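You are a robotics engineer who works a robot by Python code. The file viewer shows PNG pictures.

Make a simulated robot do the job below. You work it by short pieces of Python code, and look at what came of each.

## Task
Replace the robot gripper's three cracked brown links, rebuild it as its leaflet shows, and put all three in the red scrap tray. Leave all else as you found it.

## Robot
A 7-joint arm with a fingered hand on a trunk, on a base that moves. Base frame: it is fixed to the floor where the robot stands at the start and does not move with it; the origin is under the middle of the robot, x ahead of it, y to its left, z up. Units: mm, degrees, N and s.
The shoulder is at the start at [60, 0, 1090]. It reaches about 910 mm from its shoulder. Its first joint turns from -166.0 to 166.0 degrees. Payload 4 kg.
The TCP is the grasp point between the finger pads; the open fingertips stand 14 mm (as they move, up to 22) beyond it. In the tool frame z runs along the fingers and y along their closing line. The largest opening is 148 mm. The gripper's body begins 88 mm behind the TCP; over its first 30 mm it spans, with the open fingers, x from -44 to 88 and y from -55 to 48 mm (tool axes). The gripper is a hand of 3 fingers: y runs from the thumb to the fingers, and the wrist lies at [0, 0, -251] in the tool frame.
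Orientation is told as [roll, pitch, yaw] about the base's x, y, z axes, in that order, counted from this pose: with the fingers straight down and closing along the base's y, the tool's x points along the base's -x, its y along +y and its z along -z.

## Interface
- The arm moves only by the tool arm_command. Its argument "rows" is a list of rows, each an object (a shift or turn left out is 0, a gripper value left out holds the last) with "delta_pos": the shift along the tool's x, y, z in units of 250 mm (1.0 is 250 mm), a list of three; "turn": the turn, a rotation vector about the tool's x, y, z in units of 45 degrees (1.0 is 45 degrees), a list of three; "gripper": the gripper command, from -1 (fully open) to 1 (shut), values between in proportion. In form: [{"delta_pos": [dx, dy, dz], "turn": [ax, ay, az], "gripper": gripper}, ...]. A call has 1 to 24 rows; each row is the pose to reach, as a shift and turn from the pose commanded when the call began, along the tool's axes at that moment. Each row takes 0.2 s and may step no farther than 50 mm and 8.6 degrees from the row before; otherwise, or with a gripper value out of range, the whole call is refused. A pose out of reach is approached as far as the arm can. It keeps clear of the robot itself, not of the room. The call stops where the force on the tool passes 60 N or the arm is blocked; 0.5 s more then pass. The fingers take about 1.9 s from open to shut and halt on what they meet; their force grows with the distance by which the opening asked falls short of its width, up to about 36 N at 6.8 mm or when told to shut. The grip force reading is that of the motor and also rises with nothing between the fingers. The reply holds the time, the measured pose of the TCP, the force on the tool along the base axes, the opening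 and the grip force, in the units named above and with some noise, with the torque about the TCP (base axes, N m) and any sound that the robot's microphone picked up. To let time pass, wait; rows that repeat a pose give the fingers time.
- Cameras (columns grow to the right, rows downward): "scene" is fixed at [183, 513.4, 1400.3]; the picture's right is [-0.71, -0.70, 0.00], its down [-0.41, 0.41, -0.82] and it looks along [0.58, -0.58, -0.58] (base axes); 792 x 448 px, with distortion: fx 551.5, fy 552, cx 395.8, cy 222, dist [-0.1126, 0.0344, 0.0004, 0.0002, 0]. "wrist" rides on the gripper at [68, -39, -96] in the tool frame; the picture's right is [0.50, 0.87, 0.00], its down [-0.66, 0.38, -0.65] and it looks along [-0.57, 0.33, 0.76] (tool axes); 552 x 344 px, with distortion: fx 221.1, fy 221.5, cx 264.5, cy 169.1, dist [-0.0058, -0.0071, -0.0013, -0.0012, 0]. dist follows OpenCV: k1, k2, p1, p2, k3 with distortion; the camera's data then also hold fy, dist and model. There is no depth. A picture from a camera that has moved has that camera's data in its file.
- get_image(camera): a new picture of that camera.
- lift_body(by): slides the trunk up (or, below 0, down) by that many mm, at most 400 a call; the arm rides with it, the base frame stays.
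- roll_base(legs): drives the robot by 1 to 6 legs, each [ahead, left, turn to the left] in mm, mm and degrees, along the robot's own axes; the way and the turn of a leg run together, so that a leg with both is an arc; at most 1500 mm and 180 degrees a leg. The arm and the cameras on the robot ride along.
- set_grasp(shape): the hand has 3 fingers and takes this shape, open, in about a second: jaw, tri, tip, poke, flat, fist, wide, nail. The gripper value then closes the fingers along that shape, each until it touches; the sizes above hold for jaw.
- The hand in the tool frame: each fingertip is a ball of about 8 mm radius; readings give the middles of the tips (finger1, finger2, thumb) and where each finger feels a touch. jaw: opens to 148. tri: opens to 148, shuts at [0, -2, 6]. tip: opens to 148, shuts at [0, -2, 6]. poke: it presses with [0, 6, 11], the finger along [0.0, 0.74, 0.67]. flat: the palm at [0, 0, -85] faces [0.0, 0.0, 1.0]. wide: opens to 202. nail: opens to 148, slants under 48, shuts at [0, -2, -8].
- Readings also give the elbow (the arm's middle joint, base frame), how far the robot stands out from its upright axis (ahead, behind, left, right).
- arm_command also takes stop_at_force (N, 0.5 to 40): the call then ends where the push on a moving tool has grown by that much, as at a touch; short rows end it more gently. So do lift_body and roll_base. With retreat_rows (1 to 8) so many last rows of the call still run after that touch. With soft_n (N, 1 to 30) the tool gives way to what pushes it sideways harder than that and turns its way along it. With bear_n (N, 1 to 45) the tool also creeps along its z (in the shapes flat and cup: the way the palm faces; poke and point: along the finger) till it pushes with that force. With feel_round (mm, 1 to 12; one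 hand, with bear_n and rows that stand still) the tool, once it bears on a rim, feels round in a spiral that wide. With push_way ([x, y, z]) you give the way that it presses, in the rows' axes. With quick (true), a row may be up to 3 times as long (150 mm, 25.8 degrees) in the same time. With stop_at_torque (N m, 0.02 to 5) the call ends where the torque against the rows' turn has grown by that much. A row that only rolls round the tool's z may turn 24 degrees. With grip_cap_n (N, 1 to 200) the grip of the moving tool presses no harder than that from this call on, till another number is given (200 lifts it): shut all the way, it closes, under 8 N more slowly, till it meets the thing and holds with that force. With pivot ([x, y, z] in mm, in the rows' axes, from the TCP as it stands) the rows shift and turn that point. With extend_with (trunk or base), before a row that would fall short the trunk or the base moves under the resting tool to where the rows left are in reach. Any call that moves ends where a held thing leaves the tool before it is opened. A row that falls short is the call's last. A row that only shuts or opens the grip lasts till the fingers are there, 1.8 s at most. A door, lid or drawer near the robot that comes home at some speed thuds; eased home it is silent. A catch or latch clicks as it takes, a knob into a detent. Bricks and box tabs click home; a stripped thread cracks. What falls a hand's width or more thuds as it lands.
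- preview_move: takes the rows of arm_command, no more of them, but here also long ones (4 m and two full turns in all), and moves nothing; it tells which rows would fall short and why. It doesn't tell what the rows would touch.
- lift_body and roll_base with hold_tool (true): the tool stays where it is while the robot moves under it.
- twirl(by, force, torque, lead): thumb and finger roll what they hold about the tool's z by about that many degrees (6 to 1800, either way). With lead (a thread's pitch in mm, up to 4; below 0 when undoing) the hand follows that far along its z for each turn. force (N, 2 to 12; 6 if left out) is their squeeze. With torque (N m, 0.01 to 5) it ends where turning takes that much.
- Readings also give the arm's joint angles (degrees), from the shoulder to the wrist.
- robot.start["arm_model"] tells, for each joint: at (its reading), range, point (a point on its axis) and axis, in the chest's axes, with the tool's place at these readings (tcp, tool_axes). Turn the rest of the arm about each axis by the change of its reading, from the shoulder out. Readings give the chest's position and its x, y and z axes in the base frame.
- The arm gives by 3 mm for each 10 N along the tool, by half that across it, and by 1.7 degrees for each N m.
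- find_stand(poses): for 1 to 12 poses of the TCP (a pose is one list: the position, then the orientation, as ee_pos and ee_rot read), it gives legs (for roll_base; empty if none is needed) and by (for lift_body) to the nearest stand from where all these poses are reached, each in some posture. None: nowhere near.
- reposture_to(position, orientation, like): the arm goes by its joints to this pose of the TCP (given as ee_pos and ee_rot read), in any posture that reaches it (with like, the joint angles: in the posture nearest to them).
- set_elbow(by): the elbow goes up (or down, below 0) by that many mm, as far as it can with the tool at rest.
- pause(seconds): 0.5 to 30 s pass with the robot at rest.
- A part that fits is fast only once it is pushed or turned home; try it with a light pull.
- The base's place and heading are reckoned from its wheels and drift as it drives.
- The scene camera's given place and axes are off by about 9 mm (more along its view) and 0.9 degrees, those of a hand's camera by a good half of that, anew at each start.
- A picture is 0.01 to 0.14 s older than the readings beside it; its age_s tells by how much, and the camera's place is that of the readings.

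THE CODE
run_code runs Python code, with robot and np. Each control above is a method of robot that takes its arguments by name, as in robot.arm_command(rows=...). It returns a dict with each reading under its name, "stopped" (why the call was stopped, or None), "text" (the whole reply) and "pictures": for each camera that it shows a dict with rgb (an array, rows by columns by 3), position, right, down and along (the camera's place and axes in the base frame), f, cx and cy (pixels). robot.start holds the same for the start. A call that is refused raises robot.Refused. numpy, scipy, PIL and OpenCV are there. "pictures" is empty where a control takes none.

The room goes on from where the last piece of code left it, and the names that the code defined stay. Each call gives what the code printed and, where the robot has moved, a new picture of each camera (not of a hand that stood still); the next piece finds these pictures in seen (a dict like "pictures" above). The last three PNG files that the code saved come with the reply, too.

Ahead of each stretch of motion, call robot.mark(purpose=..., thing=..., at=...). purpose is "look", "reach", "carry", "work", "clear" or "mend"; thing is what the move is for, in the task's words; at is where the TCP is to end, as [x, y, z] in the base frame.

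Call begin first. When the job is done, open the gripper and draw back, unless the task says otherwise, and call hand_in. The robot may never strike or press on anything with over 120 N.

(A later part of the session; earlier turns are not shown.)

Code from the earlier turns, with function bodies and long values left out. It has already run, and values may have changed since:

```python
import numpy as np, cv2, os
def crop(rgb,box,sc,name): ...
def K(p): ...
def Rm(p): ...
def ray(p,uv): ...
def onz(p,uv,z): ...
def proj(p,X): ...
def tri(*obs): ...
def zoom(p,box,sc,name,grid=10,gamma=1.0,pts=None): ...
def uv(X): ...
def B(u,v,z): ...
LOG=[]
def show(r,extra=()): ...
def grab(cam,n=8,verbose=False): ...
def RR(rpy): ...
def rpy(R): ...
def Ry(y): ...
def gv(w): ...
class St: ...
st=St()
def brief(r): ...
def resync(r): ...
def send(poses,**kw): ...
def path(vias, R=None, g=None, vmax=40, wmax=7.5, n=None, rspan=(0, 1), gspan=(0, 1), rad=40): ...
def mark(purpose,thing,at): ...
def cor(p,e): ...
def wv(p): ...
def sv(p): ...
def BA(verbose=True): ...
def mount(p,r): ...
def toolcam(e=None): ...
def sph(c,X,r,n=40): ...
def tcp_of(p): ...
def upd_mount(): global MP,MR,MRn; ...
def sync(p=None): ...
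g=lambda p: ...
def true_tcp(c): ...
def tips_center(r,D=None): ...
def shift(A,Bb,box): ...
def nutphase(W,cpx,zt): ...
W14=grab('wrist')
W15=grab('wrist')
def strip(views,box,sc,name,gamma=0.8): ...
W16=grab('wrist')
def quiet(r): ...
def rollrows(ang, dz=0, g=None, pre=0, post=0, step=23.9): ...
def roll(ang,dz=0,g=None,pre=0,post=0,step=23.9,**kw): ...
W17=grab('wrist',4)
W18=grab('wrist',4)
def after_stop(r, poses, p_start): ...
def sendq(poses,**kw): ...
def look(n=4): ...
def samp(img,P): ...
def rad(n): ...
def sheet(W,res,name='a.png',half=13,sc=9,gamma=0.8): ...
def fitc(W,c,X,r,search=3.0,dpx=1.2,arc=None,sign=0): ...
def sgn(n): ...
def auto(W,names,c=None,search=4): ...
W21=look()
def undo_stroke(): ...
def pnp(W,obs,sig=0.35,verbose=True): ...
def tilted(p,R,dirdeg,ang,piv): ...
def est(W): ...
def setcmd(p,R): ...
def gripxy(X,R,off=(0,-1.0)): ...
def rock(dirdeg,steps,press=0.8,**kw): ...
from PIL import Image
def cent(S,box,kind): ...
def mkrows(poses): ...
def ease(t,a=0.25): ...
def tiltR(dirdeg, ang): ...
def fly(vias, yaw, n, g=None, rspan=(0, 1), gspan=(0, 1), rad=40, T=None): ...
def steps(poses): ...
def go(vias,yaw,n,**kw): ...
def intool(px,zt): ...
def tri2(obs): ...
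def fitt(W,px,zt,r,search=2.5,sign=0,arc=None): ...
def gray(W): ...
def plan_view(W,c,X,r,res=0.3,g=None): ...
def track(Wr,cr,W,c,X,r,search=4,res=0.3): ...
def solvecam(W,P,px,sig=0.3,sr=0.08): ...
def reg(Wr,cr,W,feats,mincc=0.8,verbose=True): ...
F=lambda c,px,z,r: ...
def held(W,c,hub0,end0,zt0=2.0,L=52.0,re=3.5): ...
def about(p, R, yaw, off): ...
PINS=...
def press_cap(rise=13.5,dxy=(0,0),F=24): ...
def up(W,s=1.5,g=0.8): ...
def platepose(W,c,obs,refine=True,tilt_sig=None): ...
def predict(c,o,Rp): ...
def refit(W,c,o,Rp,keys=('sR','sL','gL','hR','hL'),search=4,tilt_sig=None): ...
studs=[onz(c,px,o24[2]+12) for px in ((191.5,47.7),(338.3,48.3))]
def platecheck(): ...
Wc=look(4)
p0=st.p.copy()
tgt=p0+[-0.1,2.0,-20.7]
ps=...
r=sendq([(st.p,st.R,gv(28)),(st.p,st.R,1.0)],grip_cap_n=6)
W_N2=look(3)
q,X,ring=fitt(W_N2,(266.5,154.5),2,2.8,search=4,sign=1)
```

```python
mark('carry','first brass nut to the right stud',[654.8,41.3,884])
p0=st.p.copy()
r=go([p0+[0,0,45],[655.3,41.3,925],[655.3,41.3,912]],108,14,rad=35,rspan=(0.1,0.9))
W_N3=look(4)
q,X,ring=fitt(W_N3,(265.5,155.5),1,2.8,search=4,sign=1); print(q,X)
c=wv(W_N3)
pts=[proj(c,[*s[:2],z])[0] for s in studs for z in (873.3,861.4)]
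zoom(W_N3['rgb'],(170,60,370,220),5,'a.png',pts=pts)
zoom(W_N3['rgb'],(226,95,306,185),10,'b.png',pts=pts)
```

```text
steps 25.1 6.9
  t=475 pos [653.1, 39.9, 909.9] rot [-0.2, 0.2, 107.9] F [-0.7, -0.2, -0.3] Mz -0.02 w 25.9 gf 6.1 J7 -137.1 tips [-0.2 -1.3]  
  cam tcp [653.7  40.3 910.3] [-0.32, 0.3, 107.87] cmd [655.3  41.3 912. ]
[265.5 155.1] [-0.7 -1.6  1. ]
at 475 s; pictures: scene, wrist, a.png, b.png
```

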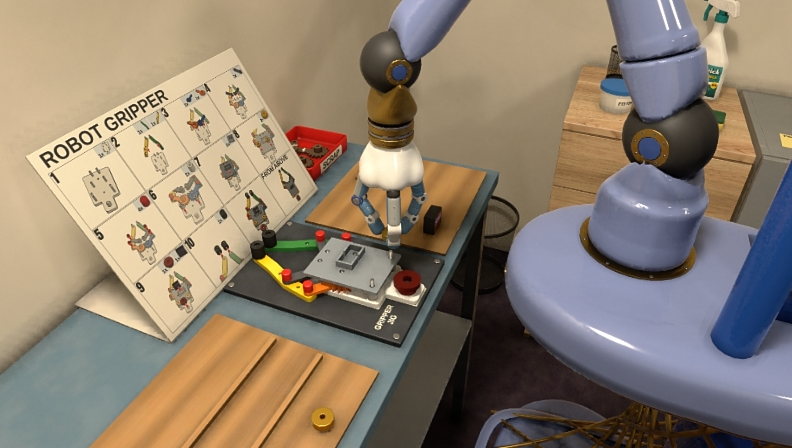

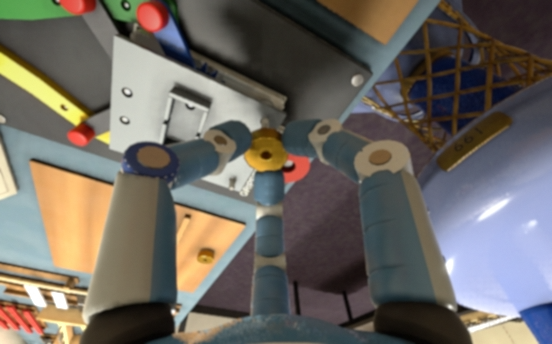

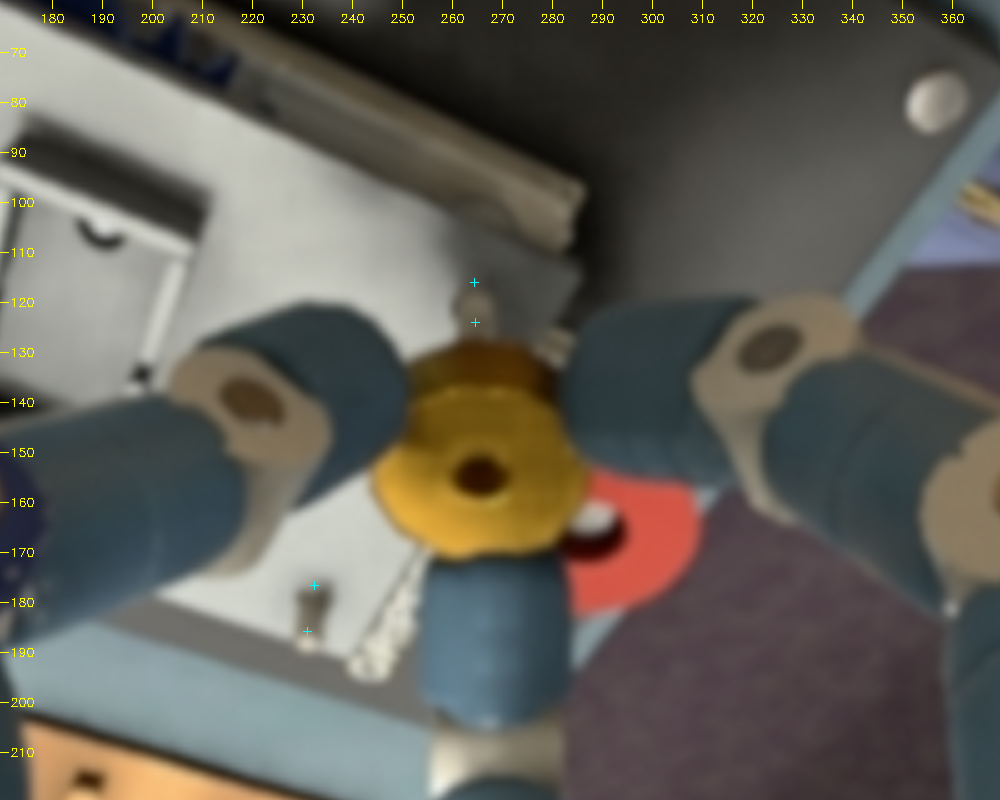

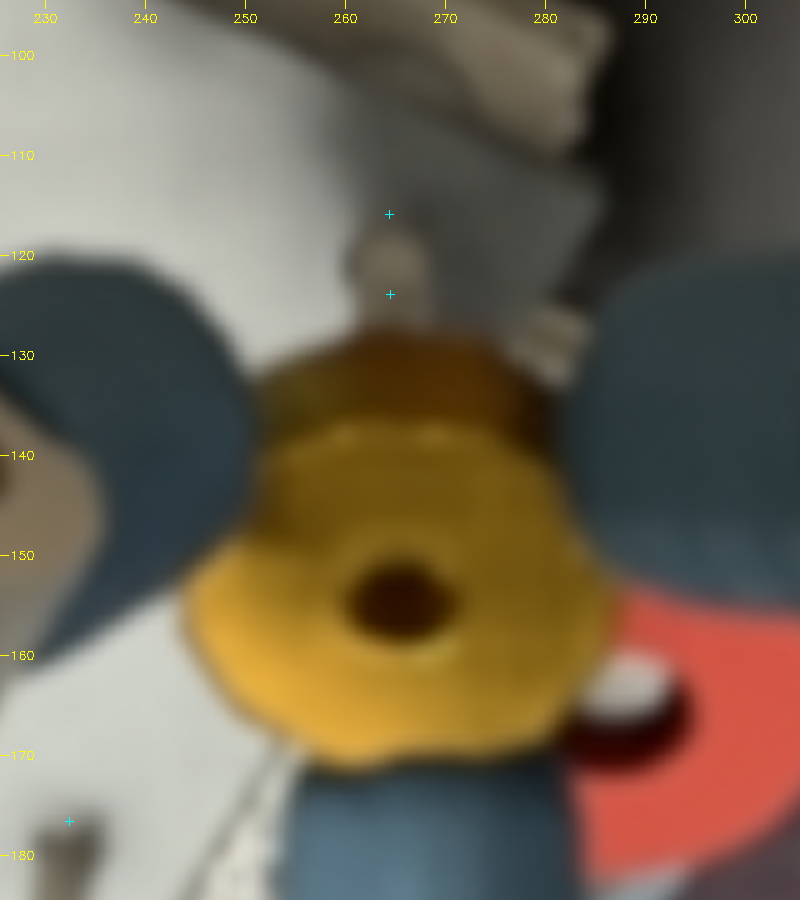

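```python
for i in range(0,26):
    W=globals()['W%d'%i]
    rd=W.get('rd')
    print(i, np.round(tcp_of(W)[0],1), np.round(rpy(tcp_of(W)[1]),1), (rd['time_s'],rd['ee_pos'],rd['gripper_width']) if rd else None)
print(PINS)
```

```text
0 [ 418.7  -63.3 1007.4] [ 0.  -0.1  0. ] None
1 [ 730.6  -99.4 1007.2] [-0.   0.  20.6] None
2 [656.6  44.  944.5] [-0.   0.5 -8. ] None
3 [683.6 113.8 867.2] [   0.4    0.2 -140. ] None
4 [651.5  44.7 887.3] [  0.1   0.1 -37.9] None
5 [655.7  45.4 876.6] [  0.3   0.1 -37.7] None
6 [655.2  44.1 876.8] [  0.1   0.1 -37.8] None
7 [657.3  46.1 892.9] [  0.    0.1 -37.8] None
8 [781.5  73.4 870.5] [   0.2    0.3 -178. ] None
9 [655.5  44.4 876.9] [ -0.1   0.1 -13.7] None
10 [696.1  81.6 902.3] [ 0.1  0.  21.1] None
11 [696.4  83.3 892. ] [-0.  -0.1 21.2] None
12 [697.6  84.7 907.9] [ 0.2 -0.1 21.1] None
13 [ 689.3 -100.1  854.5] [ 0.1 -0.1 21.2] None
14 [655.6  46.4 877.7] [ -0.3   0.1 -59.8] None
15 [655.1  42.8 879. ] [  0.1   0.6 120.2] None
16 [655.4  43.2 882.5] [ -0.1   0.  161.1] None
17 [655.5  42.6 884.3] [  0.1  -0.  108.3] None
18 [655.8  41.3 906.6] [  0.   -0.2 108.3] None
19 [551.5 229.8 842.2] [ 0.2  0.  -7.9] None
20 [631.  107.5 891.7] [  -0.3    0.1 -149.9] (160.9, [630.1, 107.2, 891.4], 37.1)
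21 [628.1 105.8 877.6] [ -0.1  -0.2 118.5] (166.1, [627.9, 106.2, 876.6], 27.2)
22 [628.  105.4 904. ] [  0.   -0.1 118.3] (206.8, [627.8, 104.3, 904.6], 25.7)
23 [526.  291.2 842. ] [ 0.  -0.2 52. ] (210.9, [525.7, 290.5, 842.1], 24.3)
24 [691.6  94.6 881. ] [ 0.2  0.2 -7.9] (215.5, [690.5, 95.9, 881.7], 122.7)
25 [689.9  95.  864.9] [ 0.1  0.1 -8.3] (218.5, [689.6, 93.2, 864.5], 98.6)
{'R1': array([746.9,  50.6, 853. ]), 'R2': array([782.2,  75. , 853. ]), 'hR': array([735.1,  99.2, 860.5]), 'hL': array([726.3, 121.5, 860.5]), 'L1': array([701.7, 163.8, 853. ])}
at 475 s; pictures: none, as the robot has not moved
```

```python
def side(Ws,box,sc,name,ptsl=None,gamma=1.0):
    ims=[]
    for i,W in enumerate(Ws):
        zoom(W['rgb'],box,sc,'tmp_.png',pts=None if ptsl is None else ptsl[i],gamma=gamma); ims.append(np.asarray(Image.open('tmp_.png')))
    import os; os.remove('tmp_.png')
    Image.fromarray(np.concatenate(ims,1)).save(name)
side([W17,W18,W_N3],(216,85,316,205),6,'a.png')
side([W17,W_N3],(60,0,400,230),2.7,'b.png')
```

```text
at 475 s; pictures: a.png, b.png
```

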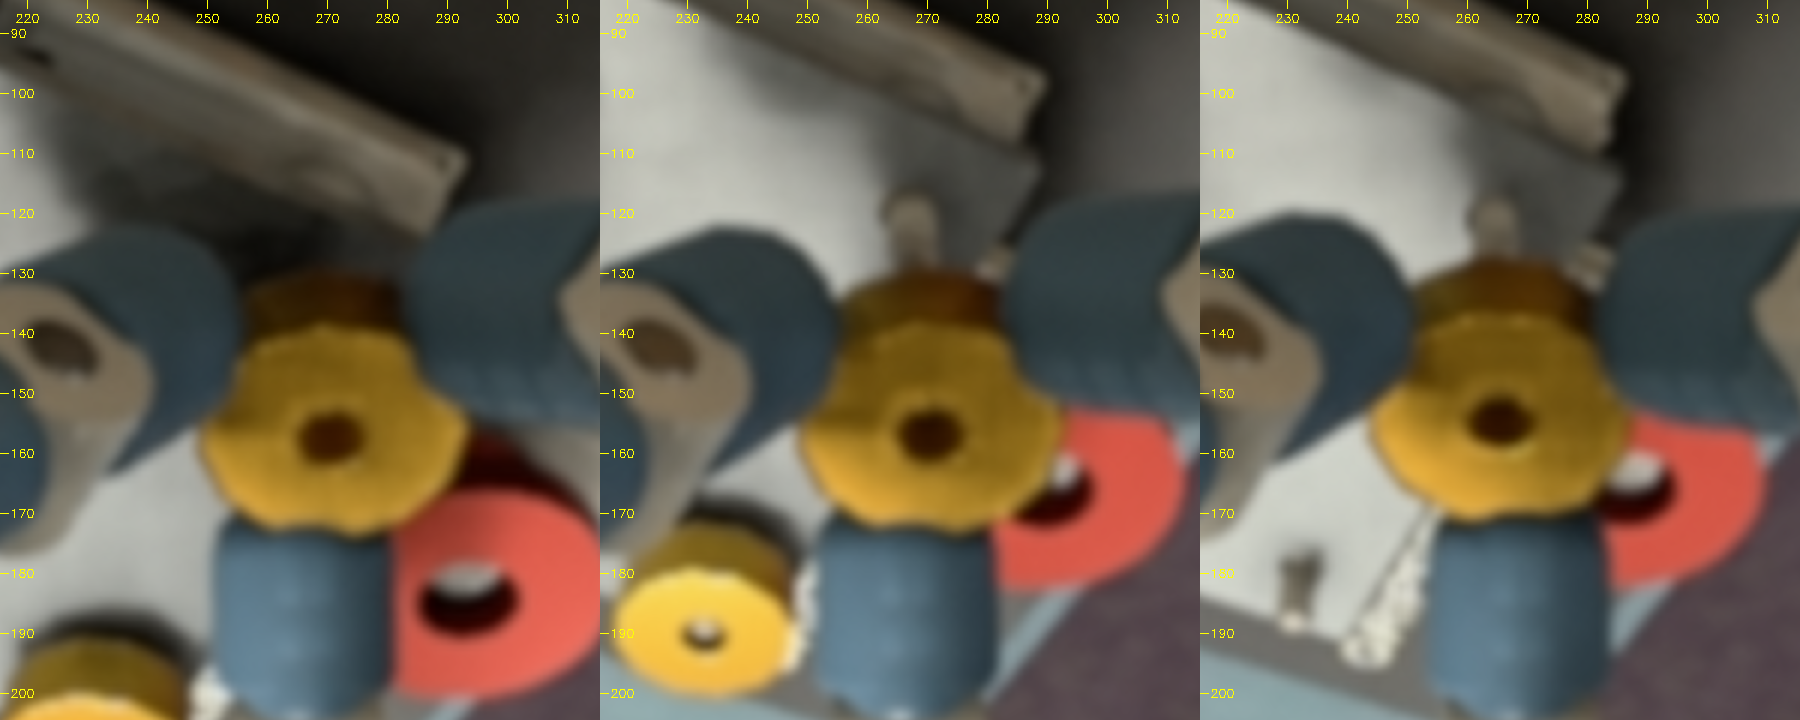

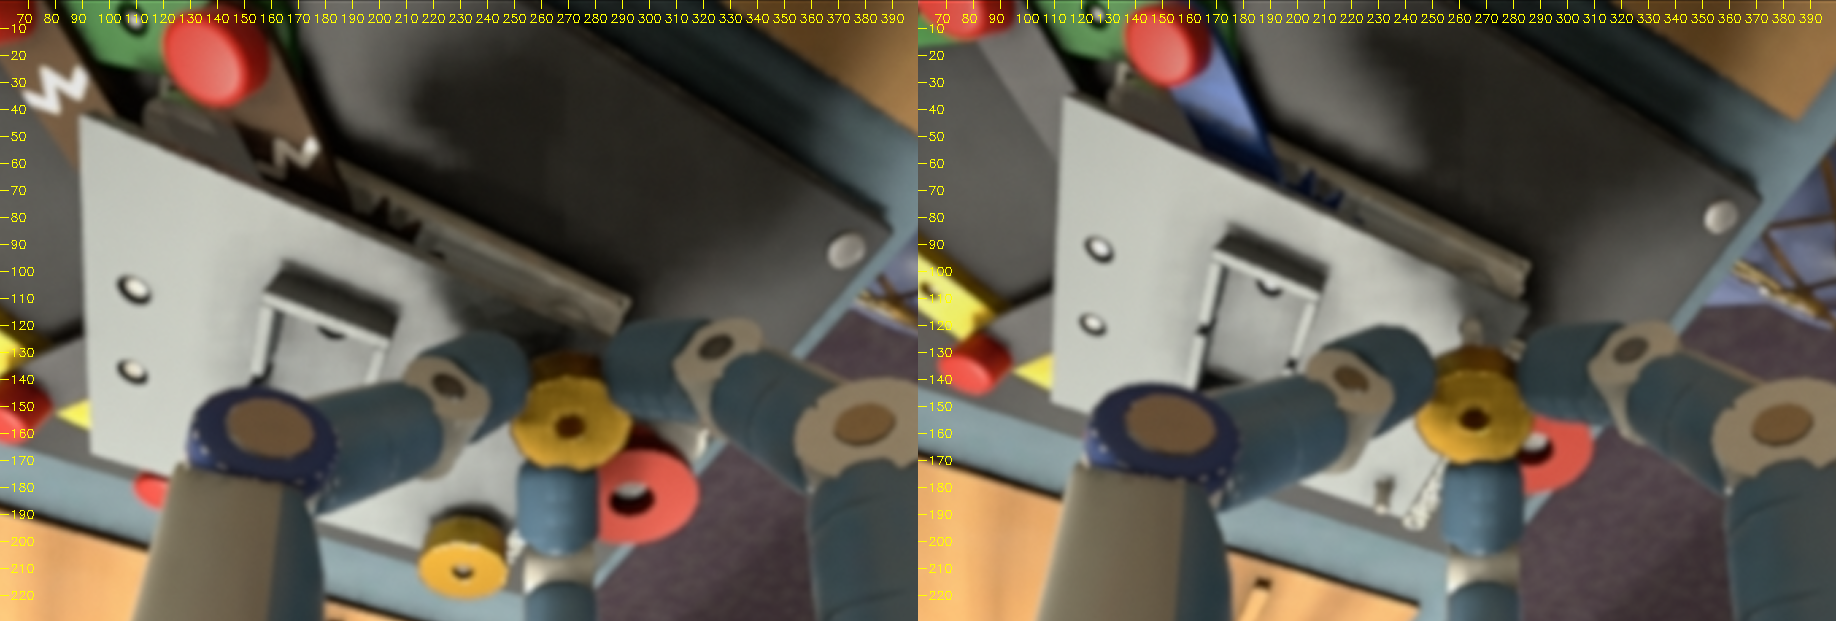

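```python
c17=wv(W17)
print(tips_center(LOG[24]),LOG[24].get('touch'),LOG[25].get('touch'),st.r.get('touch'),tips_center(st.r))
for zt in (-1,0,1,2):
    q,X,_=fitt(W17,(270.5,157.5),zt,2.8,search=3,sign=1); q2,X2,_=fitt(W_N3,(265.5,155.1),zt,2.8,search=3,sign=1); print(zt,q,X,q2,X2)
fe17={'hR':F(c17,(109,106),861,7),'hL':F(c17,(108,136.5),861,7),'scr':F(c17,(372,92),832,8),'knob':F(c17,(296,186),859,9),'col1':F(c17,(160,107),869.6,6),'col2':F(c17,(203,123),869.6,5),
      'cFR':F(c17,(90,42),861.4,5),'base':F(c17,(291,111),838,5),'capR1':F(c17,(138,26),857.7,11)}
print({k:v[0].round(1).tolist() for k,v in fe17.items()})
cN3=reg(W17,c17,W_N3,fe17,mincc=0.7)
c18=reg(W17,c17,W18,fe17,mincc=0.7)
print(true_tcp(c17)[0])
t17,R17=true_tcp(c17)
for zt in (0,1):
    S=t17+R17@fitt(W17,(270.5,157.5),zt,2.8,search=3,sign=1)[1]; print('stud',zt,S, [proj(cc,[S[0],S[1],861.4])[0].round(1) for cc in (cN3,c18)])
    t,Rr=true_tcp(cN3); N=t+Rr@fitt(W_N3,(265.5,155.1),zt,2.8,search=3,sign=1)[1]; print('nut',N)
```

```text
(array([0.1, 0.9]), np.float64(18.409391655964953)) [[11.7, 6.0, 5.1], [-11.0, 7.7, 5.2], [0.3, -11.3, 6.0]] [[13.1, 6.5, 4.6], [-11.1, 7.0, 5.6], [1.3, -12.0, 4.9]] [[10.7, 4.6, 5.6], [-12.4, 5.0, 5.4], [0.1, -13.9, 4.8]] (array([-0.2, -1.3]), np.float64(19.01491479209742))
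-1 [270.6 157.7] [ 0.5  1.1 -1. ] [265.5 155. ] [ 0.7 -2.4 -1. ]
0 [270.6 157.7] [-0.2  1.5  0. ] [265.5 155.1] [-0. -2.  0.]
1 [270.6 157.6] [-0.8  1.9  1. ] [265.5 155.1] [-0.7 -1.7  1. ]
2 [270.6 157.6] [-1.5  2.3  2. ] [265.5 155.1] [-1.3 -1.2  2. ]
{'hR': [734.6, 100.2, 861.0], 'hL': [725.5, 122.4, 861.0], 'scr': [618.7, -24.6, 832.0], 'knob': [602.3, 58.4, 859.0], 'col1': [714.0, 72.0, 869.6], 'col2': [691.6, 62.2, 869.6], 'cFR': [756.0, 72.7, 861.4], 'base': [648.4, 26.1, 838.0], 'capR1': [744.0, 50.2, 857.7]}
  reg [('hR', 0.96, [-0.3, 0.2]), ('hL', 0.98, [0.2, 0.4]), ('scr', 0.98, [0.5, 0.5]), ('knob', 0.91, [0.0, -1.9]), ('col1', 0.99, [-0.9, -0.6]), ('col2', 0.98, [-0.5, -1.1]), ('base', 0.98, [0.0, -0.1]), ('capR1', 0.88, [2.8, 0.3])] tcp [654.1, 40.16, 910.43]
  reg [('hR', 0.99, [-0.2, 0.1]), ('hL', 0.99, [-0.1, 0.1]), ('scr', 0.98, [0.3, 0.1]), ('knob', 0.86, [-1.2, -0.7]), ('col1', 0.99, [-0.4, 0.4]), ('col2', 0.99, [-0.0, 0.3]), ('cFR', 0.91, [1.1, -0.1]), ('base', 0.99, [-0.1, -0.3]), ('capR1', 0.95, [0.4, -0.3])] tcp [654.56, 42.33, 906.3]
[655.5  42.6 884.3]
stud 0 [654.   42.3 884.3] [array([265.3, 118.7]), array([268. , 119.4])]
nut [656.   40.8 910.4]
stud 1 [653.4  42.8 883.3] [array([265.4, 119.6]), array([268. , 120.3])]
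nut [655.5  41.3 909.4]
at 475 s; pictures: none, as the robot has not moved
```

```python
Sb=onz(cN3,(264.6,120.3),861.4); print(Sb)
STUD_R=np.array([653.3,42.5])
d=STUD_R-np.array([655.6,41.2]); p0=st.p.copy()
ps=[(p0+[*(d*f),-z],st.R,None) for f,z in ((0.5,3),(0.9,8),(1,13),(1,17),(1,18.7))]
r=sendq(ps)
W_N4=look(4)
fe17b={k:v for k,v in fe17.items() if k not in('capR1',)}
cN4=reg(W17,c17,W_N4,fe17b,mincc=0.7)
t,Rr=true_tcp(cN4); q,X,ring=fitt(W_N4,(265.5,155.1),0.7,2.8,search=3,sign=1); print(q,X,'nut',t+Rr@X)
side([W17,W_N4],(216,85,316,205),7,'a.png')
```

```text
[653.4  43.7 861.4]
  t=476 pos [650.1, 40.4, 890.8] rot [-0.2, 0.2, 107.9] F [0.0, -0.2, -1.0] Mz 0.01 w 25.9 gf 6.9 J7 -133.6 tips [-0.2 -1.3]  
  cam tcp [651.2  41.8 889.6] [-0.34, 0.25, 107.89] cmd [653.   42.6 893.3]
  reg [('hR', 0.97, [0.1, 0.3]), ('hL', 0.99, [0.6, 0.3]), ('scr', 0.99, [0.4, 0.8]), ('knob', 0.93, [-0.0, -1.5]), ('col1', 1.0, [-1.0, -0.8]), ('col2', 1.0, [-0.8, -1.3]), ('base', 0.97, [0.2, 0.3])] tcp [650.53, 40.85, 891.3]
[265.4 155.2] [-0.6 -1.8  0.7] nut [652.1  42.  890.6]
at 476 s; pictures: scene, wrist, a.png
```

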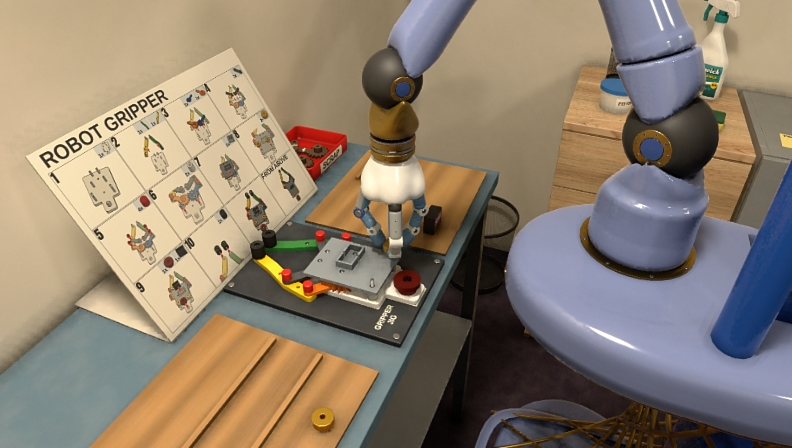

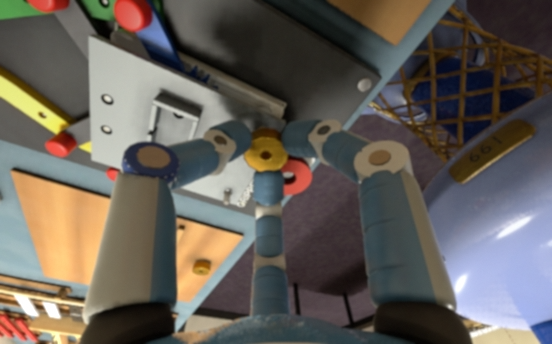

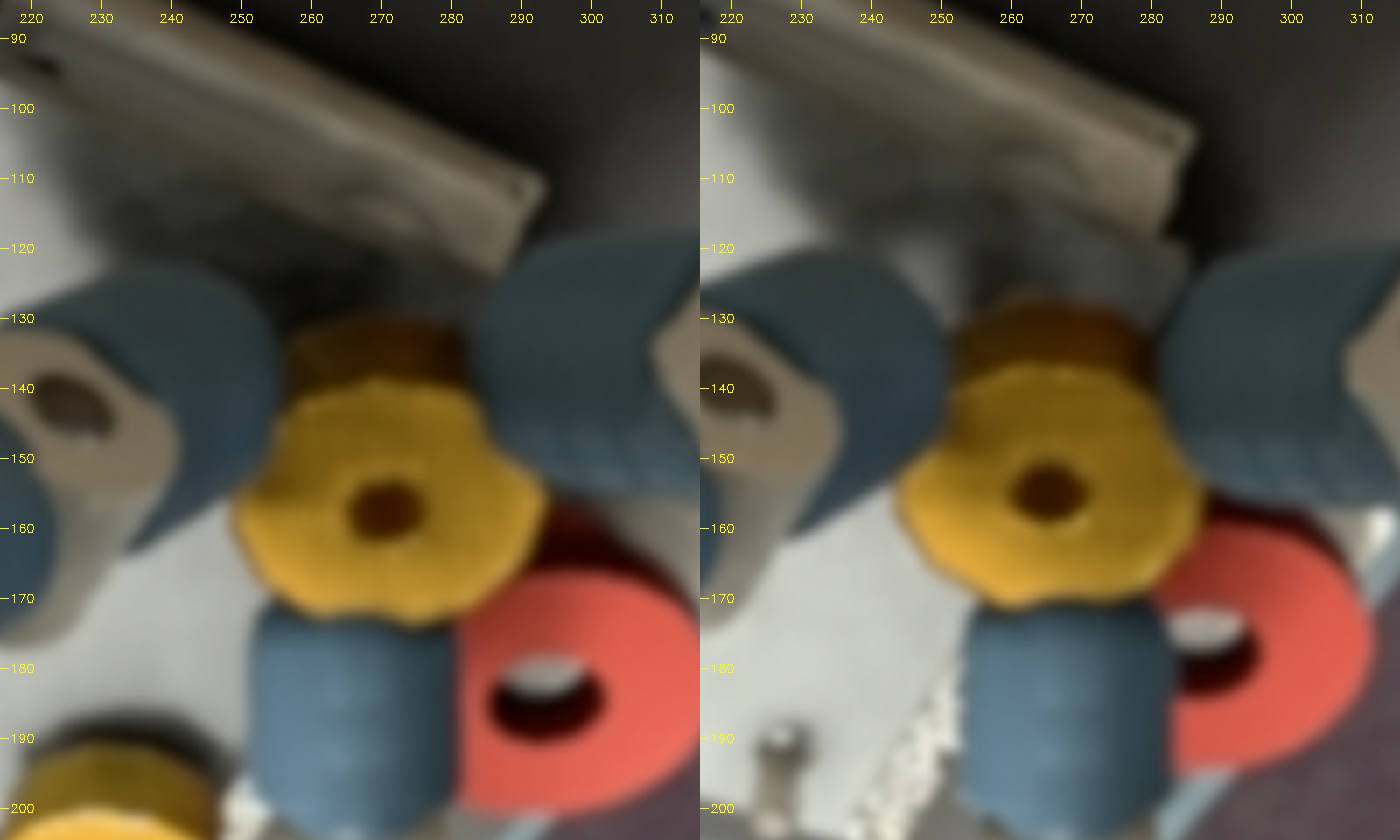

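```python
d=np.array([1.4,0.8]); p0=st.p.copy()
ps=[(p0+[*(d*f),-z],st.R,None) for f,z in ((1,0.7),(1,1.7),(1,3),(1,4.5),(1,6),(1,7.5),(1,9),(1,10.5),(1,12),(1,13))]
r=sendq(ps,stop_at_force=2.5)
W_N5=look(4)
cN5=reg(W17,c17,W_N5,fe17b,mincc=0.7)
t,Rr=true_tcp(cN5); q,X,ring=fitt(W_N5,(265.5,155.1),0.7,2.8,search=3,sign=1); print(q,X,'nut',t+Rr@X)
side([W17,W_N5],(216,85,316,205),7,'a.png')
```

```text
t=479 pos [652.8, 41.7, 881.2] rot [-0.2, 0.2, 107.9] F [-0.1, -0.2, 0.2] Mz -0.04 w 28.9 gf 5.4 J7 -131.9 tips [-0.1 -0.4]  stopped in row 10: the force on the tool changed by as much as was asked; the commanded pose now lies on the r
  cam tcp [651.8  43.3 881. ] [-0.26, 0.21, 107.87] cmd [654.4  43.4 881.2]
  reg [('hR', 0.97, [-0.0, 0.2]), ('hL', 0.99, [0.6, 0.3]), ('scr', 0.99, [-0.0, 0.7]), ('knob', 0.98, [0.6, -1.4]), ('col1', 1.0, [-0.9, -0.9]), ('col2', 1.0, [-0.6, -1.3]), ('base', 0.98, [0.3, 0.4])] tcp [652.86, 42.21, 881.42]
[265.9 155.7] [-0.8 -1.3  0.7] nut [653.9  43.3 880.7]
at 479 s; pictures: scene, wrist, a.png
```

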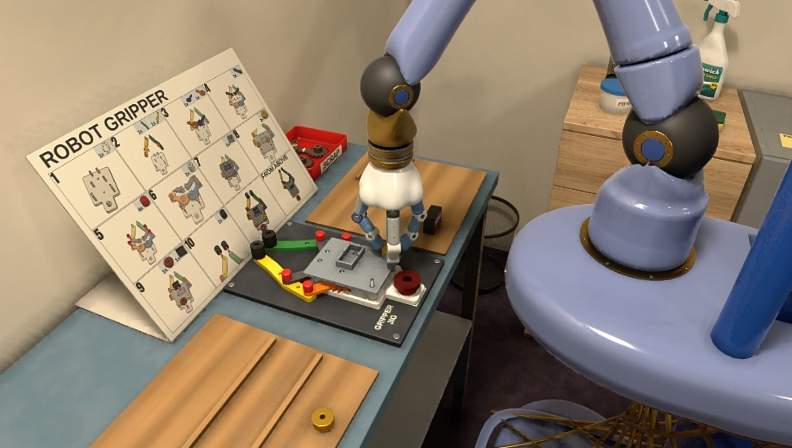

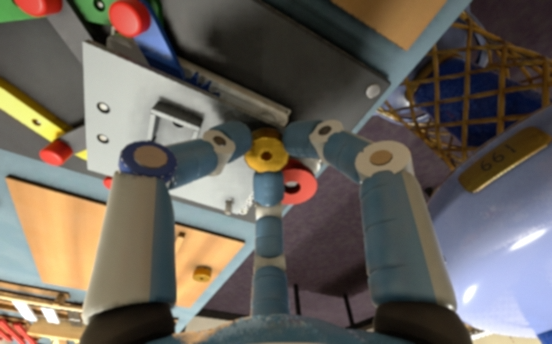

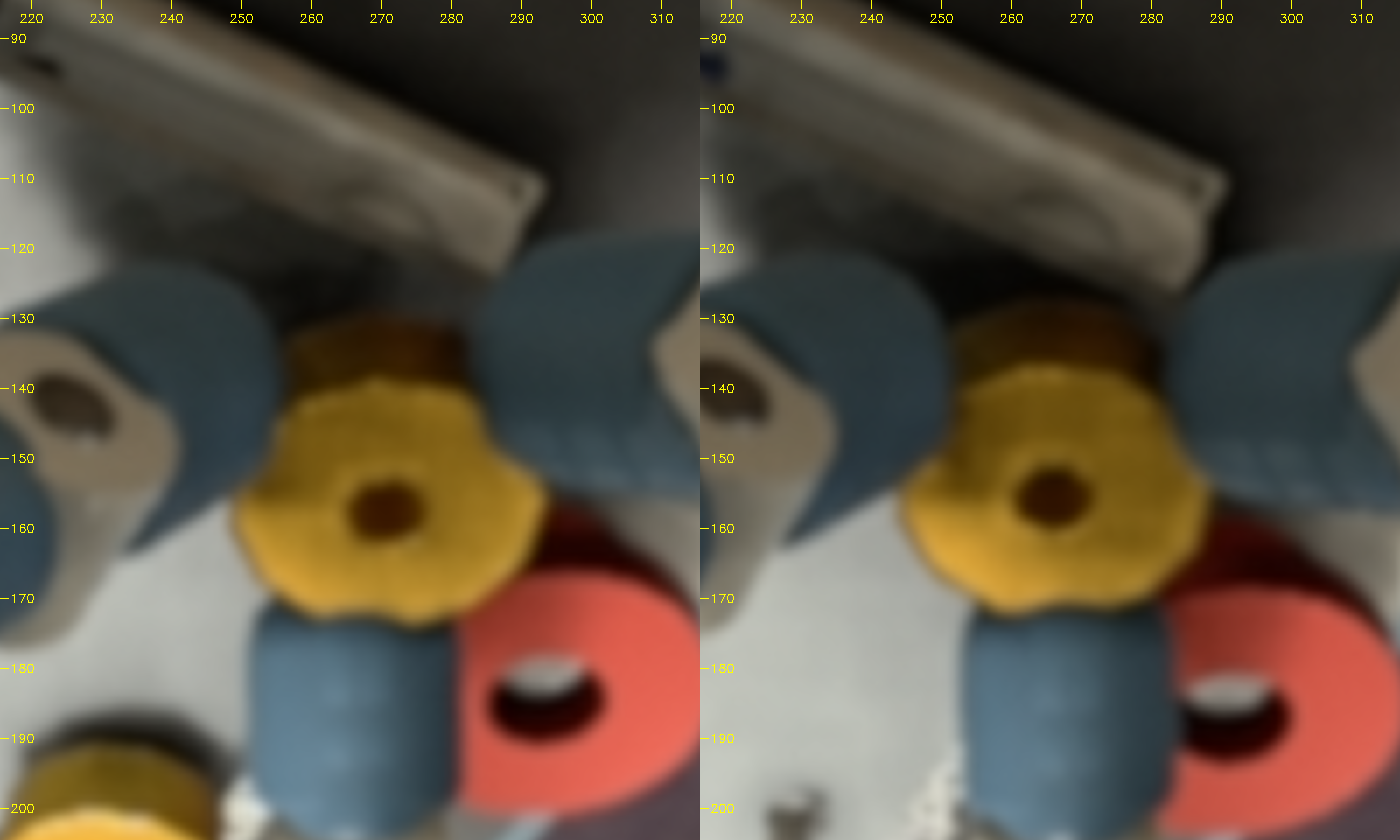

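```python
mark('work','screw down the first brass nut',[653.5,42.5,877])
r=roll(336,dz=0.9,bear_n=2,stop_at_torque=0.15,grip_cap_n=8)
print(r['text'])
W_N6=look(4)
q,X,ring=fitt(W_N6,(265.5,155.1),0.7,2.8,search=5,sign=1); print(q,X)
side([W_N5,W_N6],(216,85,316,205),7,'a.png')
```

```text
t=482 pos [653.3, 42.0, 880.6] rot [0.0, 0.5, 131.8] F [-0.8, -2.0, 0.4] Mz 0.03 w 26.2 gf 8.4 J7 150.3 tips [-0.9 -0.2]  
time_s: 482.3
ee_pos: [653.3, 42.0, 880.6]
ee_rot: [0.0, 0.5, 131.8]
wrist_force: [-0.8, -2.0, 0.4]
moment: [-0.02, 0.02, 0.03]
gripper_width: 26.2
gripper_force: 8.4
shape: tip
fingertips: [[14.7, 9.1, 4.5], [-16.4, 9.4, 4.4], [-0.1, -18.4, 5.8]]
touch: [[11.5, 5.1, 4.5], [-11.9, 5.1, 4.5], [-0.1, -13.5, 4.7]]
joint angles: [-49.6, 25.1, -37.9, 128.6, 27.0, 34.0, 150.3]
elbow: [450.3, -13.9, 1383.2]
joints allow a turn about the tool's z of: [60.0, -360.0]
trunk travel left (down, up): [-523.0, 67.0]
robot x, y, heading: [314.6, -184.7, 20.6]
stands out: [483.0, 351.0, 329.0, 318.0]
chest position: [315.4, -187.5, 1088.3]
chest axes: [[0.9361, 0.3517, 0.0], [-0.3517, 0.9361, 0.0003], [0.0, -0.0003, 1.0]]
  cam tcp [653.   42.4 881.4] [-0.12, 0.52, 131.85] cmd [654.4  43.4 880.3]
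[266.  156.2] [-1.1 -1.1  0.7]
at 482 s; pictures: scene, wrist, a.png
```

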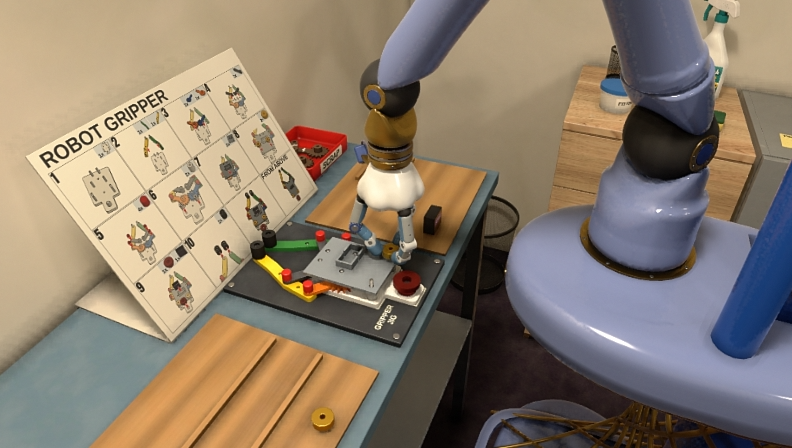

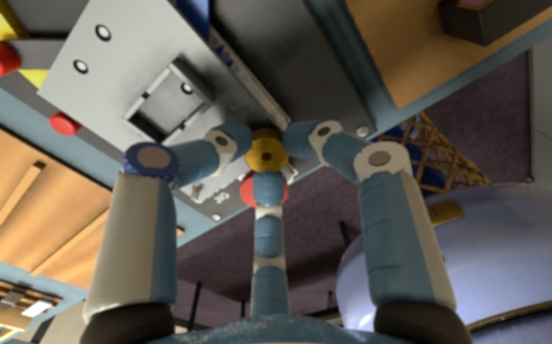

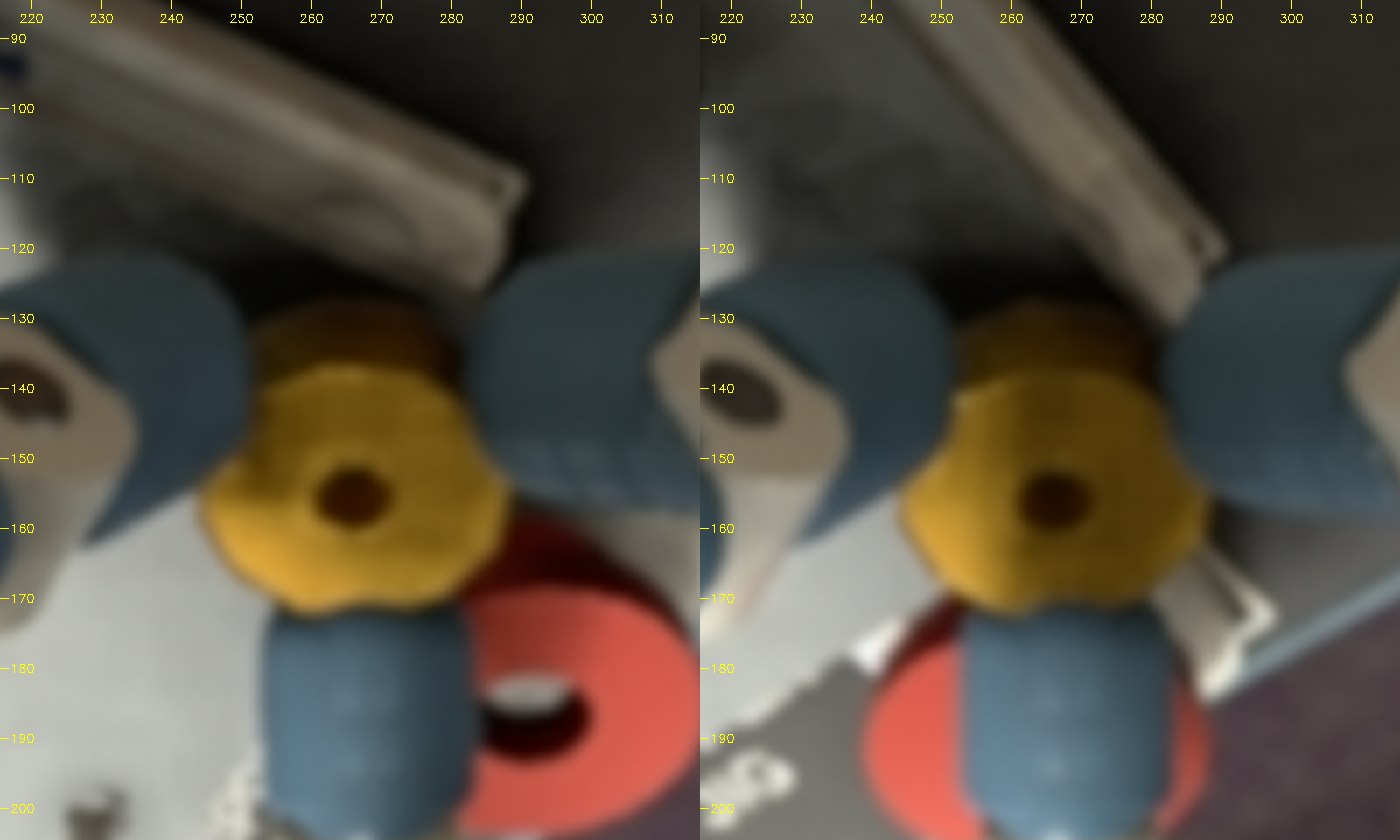

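```python
def nut_top(W,c,S,guess=(266,156)):
    q,X,ring=fitt(W,guess,0.7,2.8,search=5,sign=1)
    zs=np.arange(870,890,0.05); e=[np.linalg.norm(onz(c,q,z)[:2]-S) for z in zs]; i=int(np.argmin(e))
    return round(float(zs[i]),2),round(float(e[i]),2),q.round(1).tolist()
print(nut_top(W_N5,cN5,np.array([653.9,43.3])))
resync(st.r)
r=roll(-336,g=gv(35),pre=1)
W_N7=look(3)
cN7=reg(W17,c17,W_N7,fe17b,mincc=0.7)
print(nut_top(W_N7,cN7,np.array([653.9,43.3])))
side([W_N5,W_N7],(216,85,316,205),7,'a.png')
```

```text
(880.35, 0.07, [265.9, 155.7])
  t=487 pos [652.5, 43.3, 880.2] rot [-0.5, 0.4, 108.1] F [-0.3, 0.0, -0.7] Mz -0.02 w 34.4 gf 0.0 J7 -131.0 tips [0.3 0.4]  
  cam tcp [653.8  42.8 879. ] [-0.36, 0.34, 108.09] cmd [653.4  42.4 880.5]
  reg [('hR', 0.97, [-0.1, 1.0]), ('hL', 0.98, [1.0, 1.0]), ('scr', 0.99, [-0.1, 0.7]), ('knob', 0.95, [0.9, -1.9]), ('col1', 1.0, [-1.2, -0.9]), ('col2', 0.89, [-0.3, -0.9]), ('base', 0.96, [0.2, 0.1])] tcp [652.9, 43.27, 880.12]
(881.2, 0.04, [267.4, 157.0])
at 487 s; pictures: scene, wrist, a.png
```

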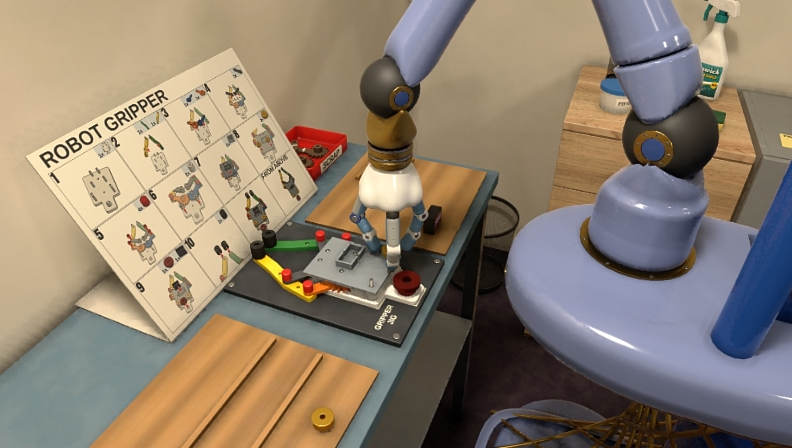

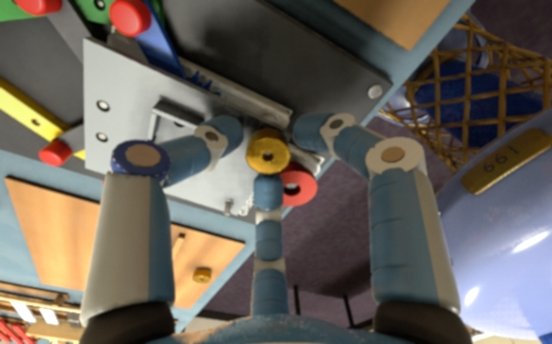

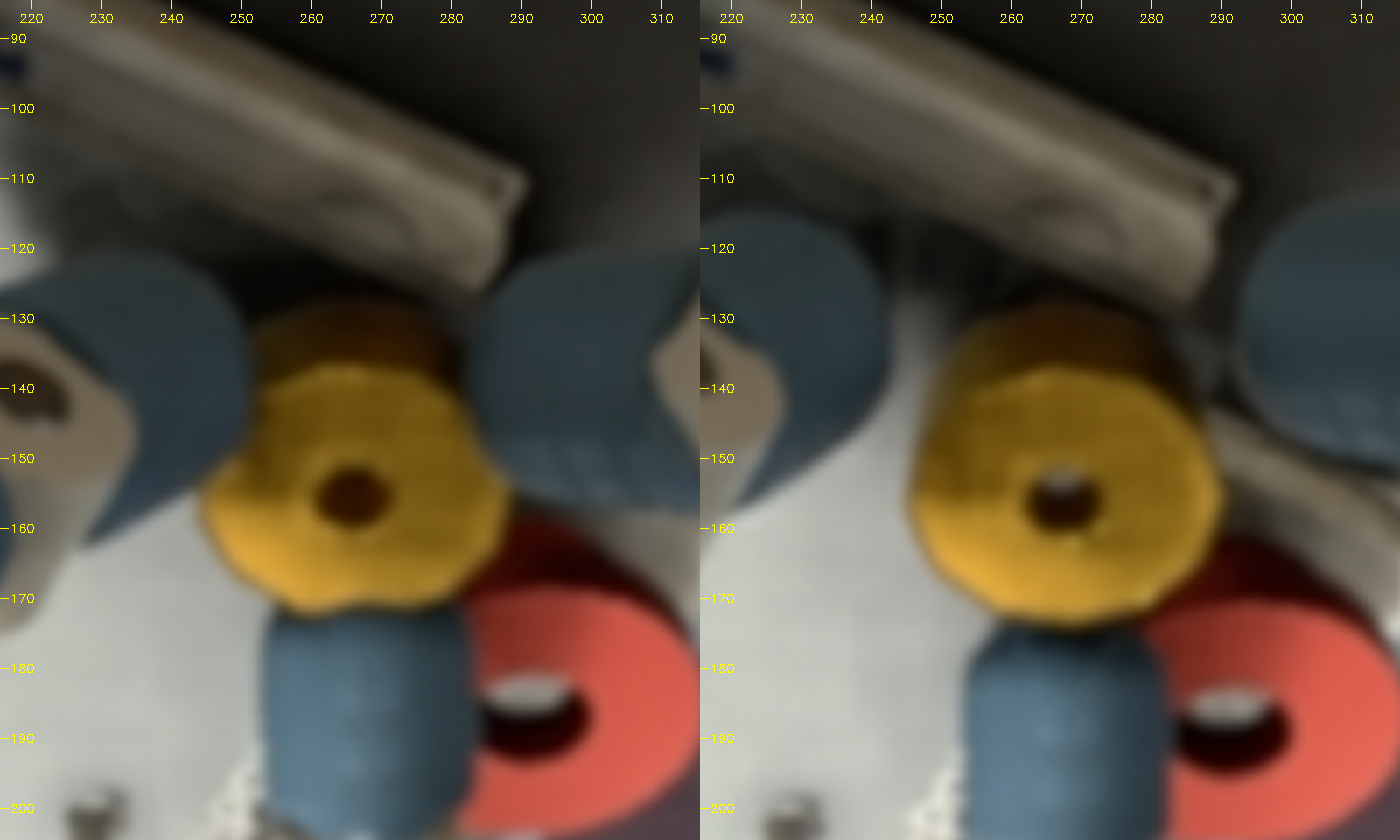

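```python
def screw_stroke(dz=1.0,cap=8,tq=0.15,ang=336):
    r=sendq([(st.p,st.R,gv(29)),(st.p,st.R,1.0)],grip_cap_n=cap)
    r=roll(ang,dz=dz,stop_at_torque=tq)
    return r
r=screw_stroke()
if not r['stopped']:
    r=roll(-336,g=gv(35),pre=1)
W_N8=look(3)
cN8=reg(W17,c17,W_N8,fe17b,mincc=0.7)
def nut_top(W,c,S,guess=(266.5,156)):
    q,X,ring=fitt(W,guess,0.7,13.3,search=5)
    zs=np.arange(870,890,0.05); e=[np.linalg.norm(onz(c,q,z)[:2]-S) for z in zs]; i=int(np.argmin(e))
    return round(float(zs[i]),2),round(float(e[i]),2),q.round(1).tolist()
for W_,c_ in ((W_N5,cN5),(W_N7,cN7),(W_N8,cN8)): print(nut_top(W_,c_,np.array([653.9,43.3])))
side([W_N7,W_N8],(216,85,316,205),7,'a.png')
```

```text
t=488 pos [652.1, 43.4, 879.9] rot [-0.5, 0.4, 108.1] F [0.27, -0.18, 0.19] Mz -0.03 w 29.7 gf 7.6 J7 -130.8 tips [-0.1 -1. ]  
  t=492 pos [651.8, 42.1, 879.4] rot [-0.2, 0.4, 131.8] F [2.1, -0.4, 0.4] Mz -0.02 w 27.6 gf 8.0 J7 150.0 tips [-0.1 -0.4]  
  t=496 pos [653.6, 43.0, 877.6] rot [-0.4, 0.4, 108.2] F [0.3, 0.2, -0.3] Mz -0.03 w 34.5 gf 0.0 J7 -130.7 tips [0.2 0.4]  
  cam tcp [654.4  43.9 877.8] [-0.39, 0.21, 108.23] cmd [653.4  42.4 879.5]
  reg [('hR', 0.97, [-0.8, 0.3]), ('hL', 0.99, [0.4, 0.3]), ('scr', 0.99, [-0.1, 1.1]), ('knob', 0.97, [0.5, -2.2]), ('col1', 1.0, [-2.1, -1.5]), ('col2', 0.92, [1.1, -0.7]), ('base', 0.96, [0.0, 0.3])] tcp [653.33, 42.81, 878.71]
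(880.6, 0.09, [266.2, 155.9])
(880.8, 0.04, [267.6, 156.6])
(880.35, 0.62, [268.5, 158.5])
at 496 s; pictures: scene, wrist, a.png
```

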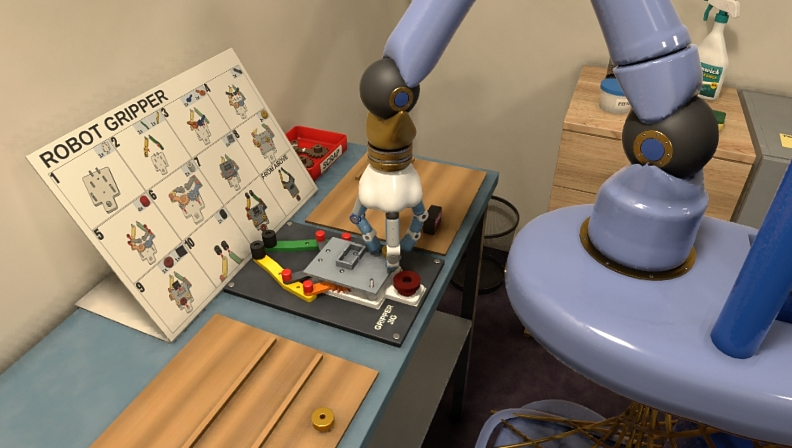

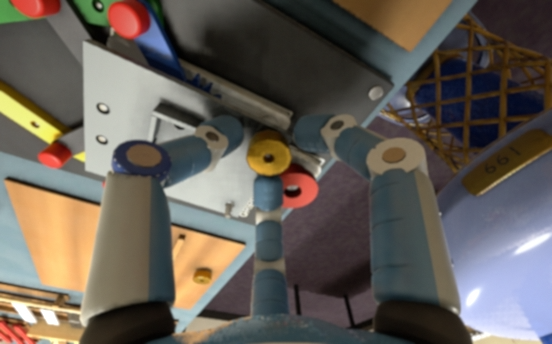

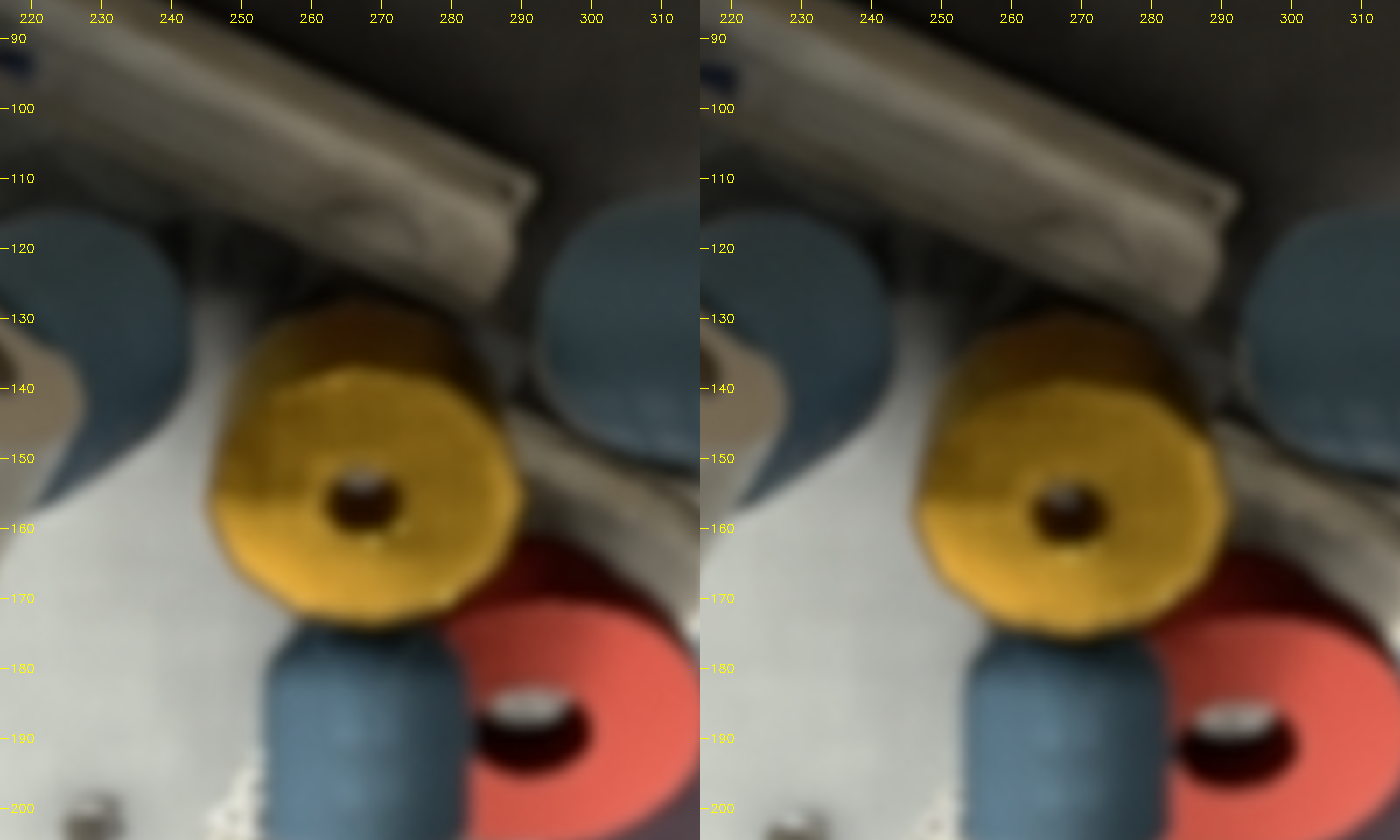

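```python
side([W_N7,W_N8],(0,0,552,344),1.7,'a.png',gamma=0.7)
side([W14,W15,W16,W17,W21],(246,135,291,180),8,'b.png',gamma=0.7)
side([W_N2,W_N5,W_N6,W_N7,W_N8],(246,135,291,180),8,'c.png',gamma=0.7)
```

```text
at 496 s; pictures: a.png, b.png, c.png
```

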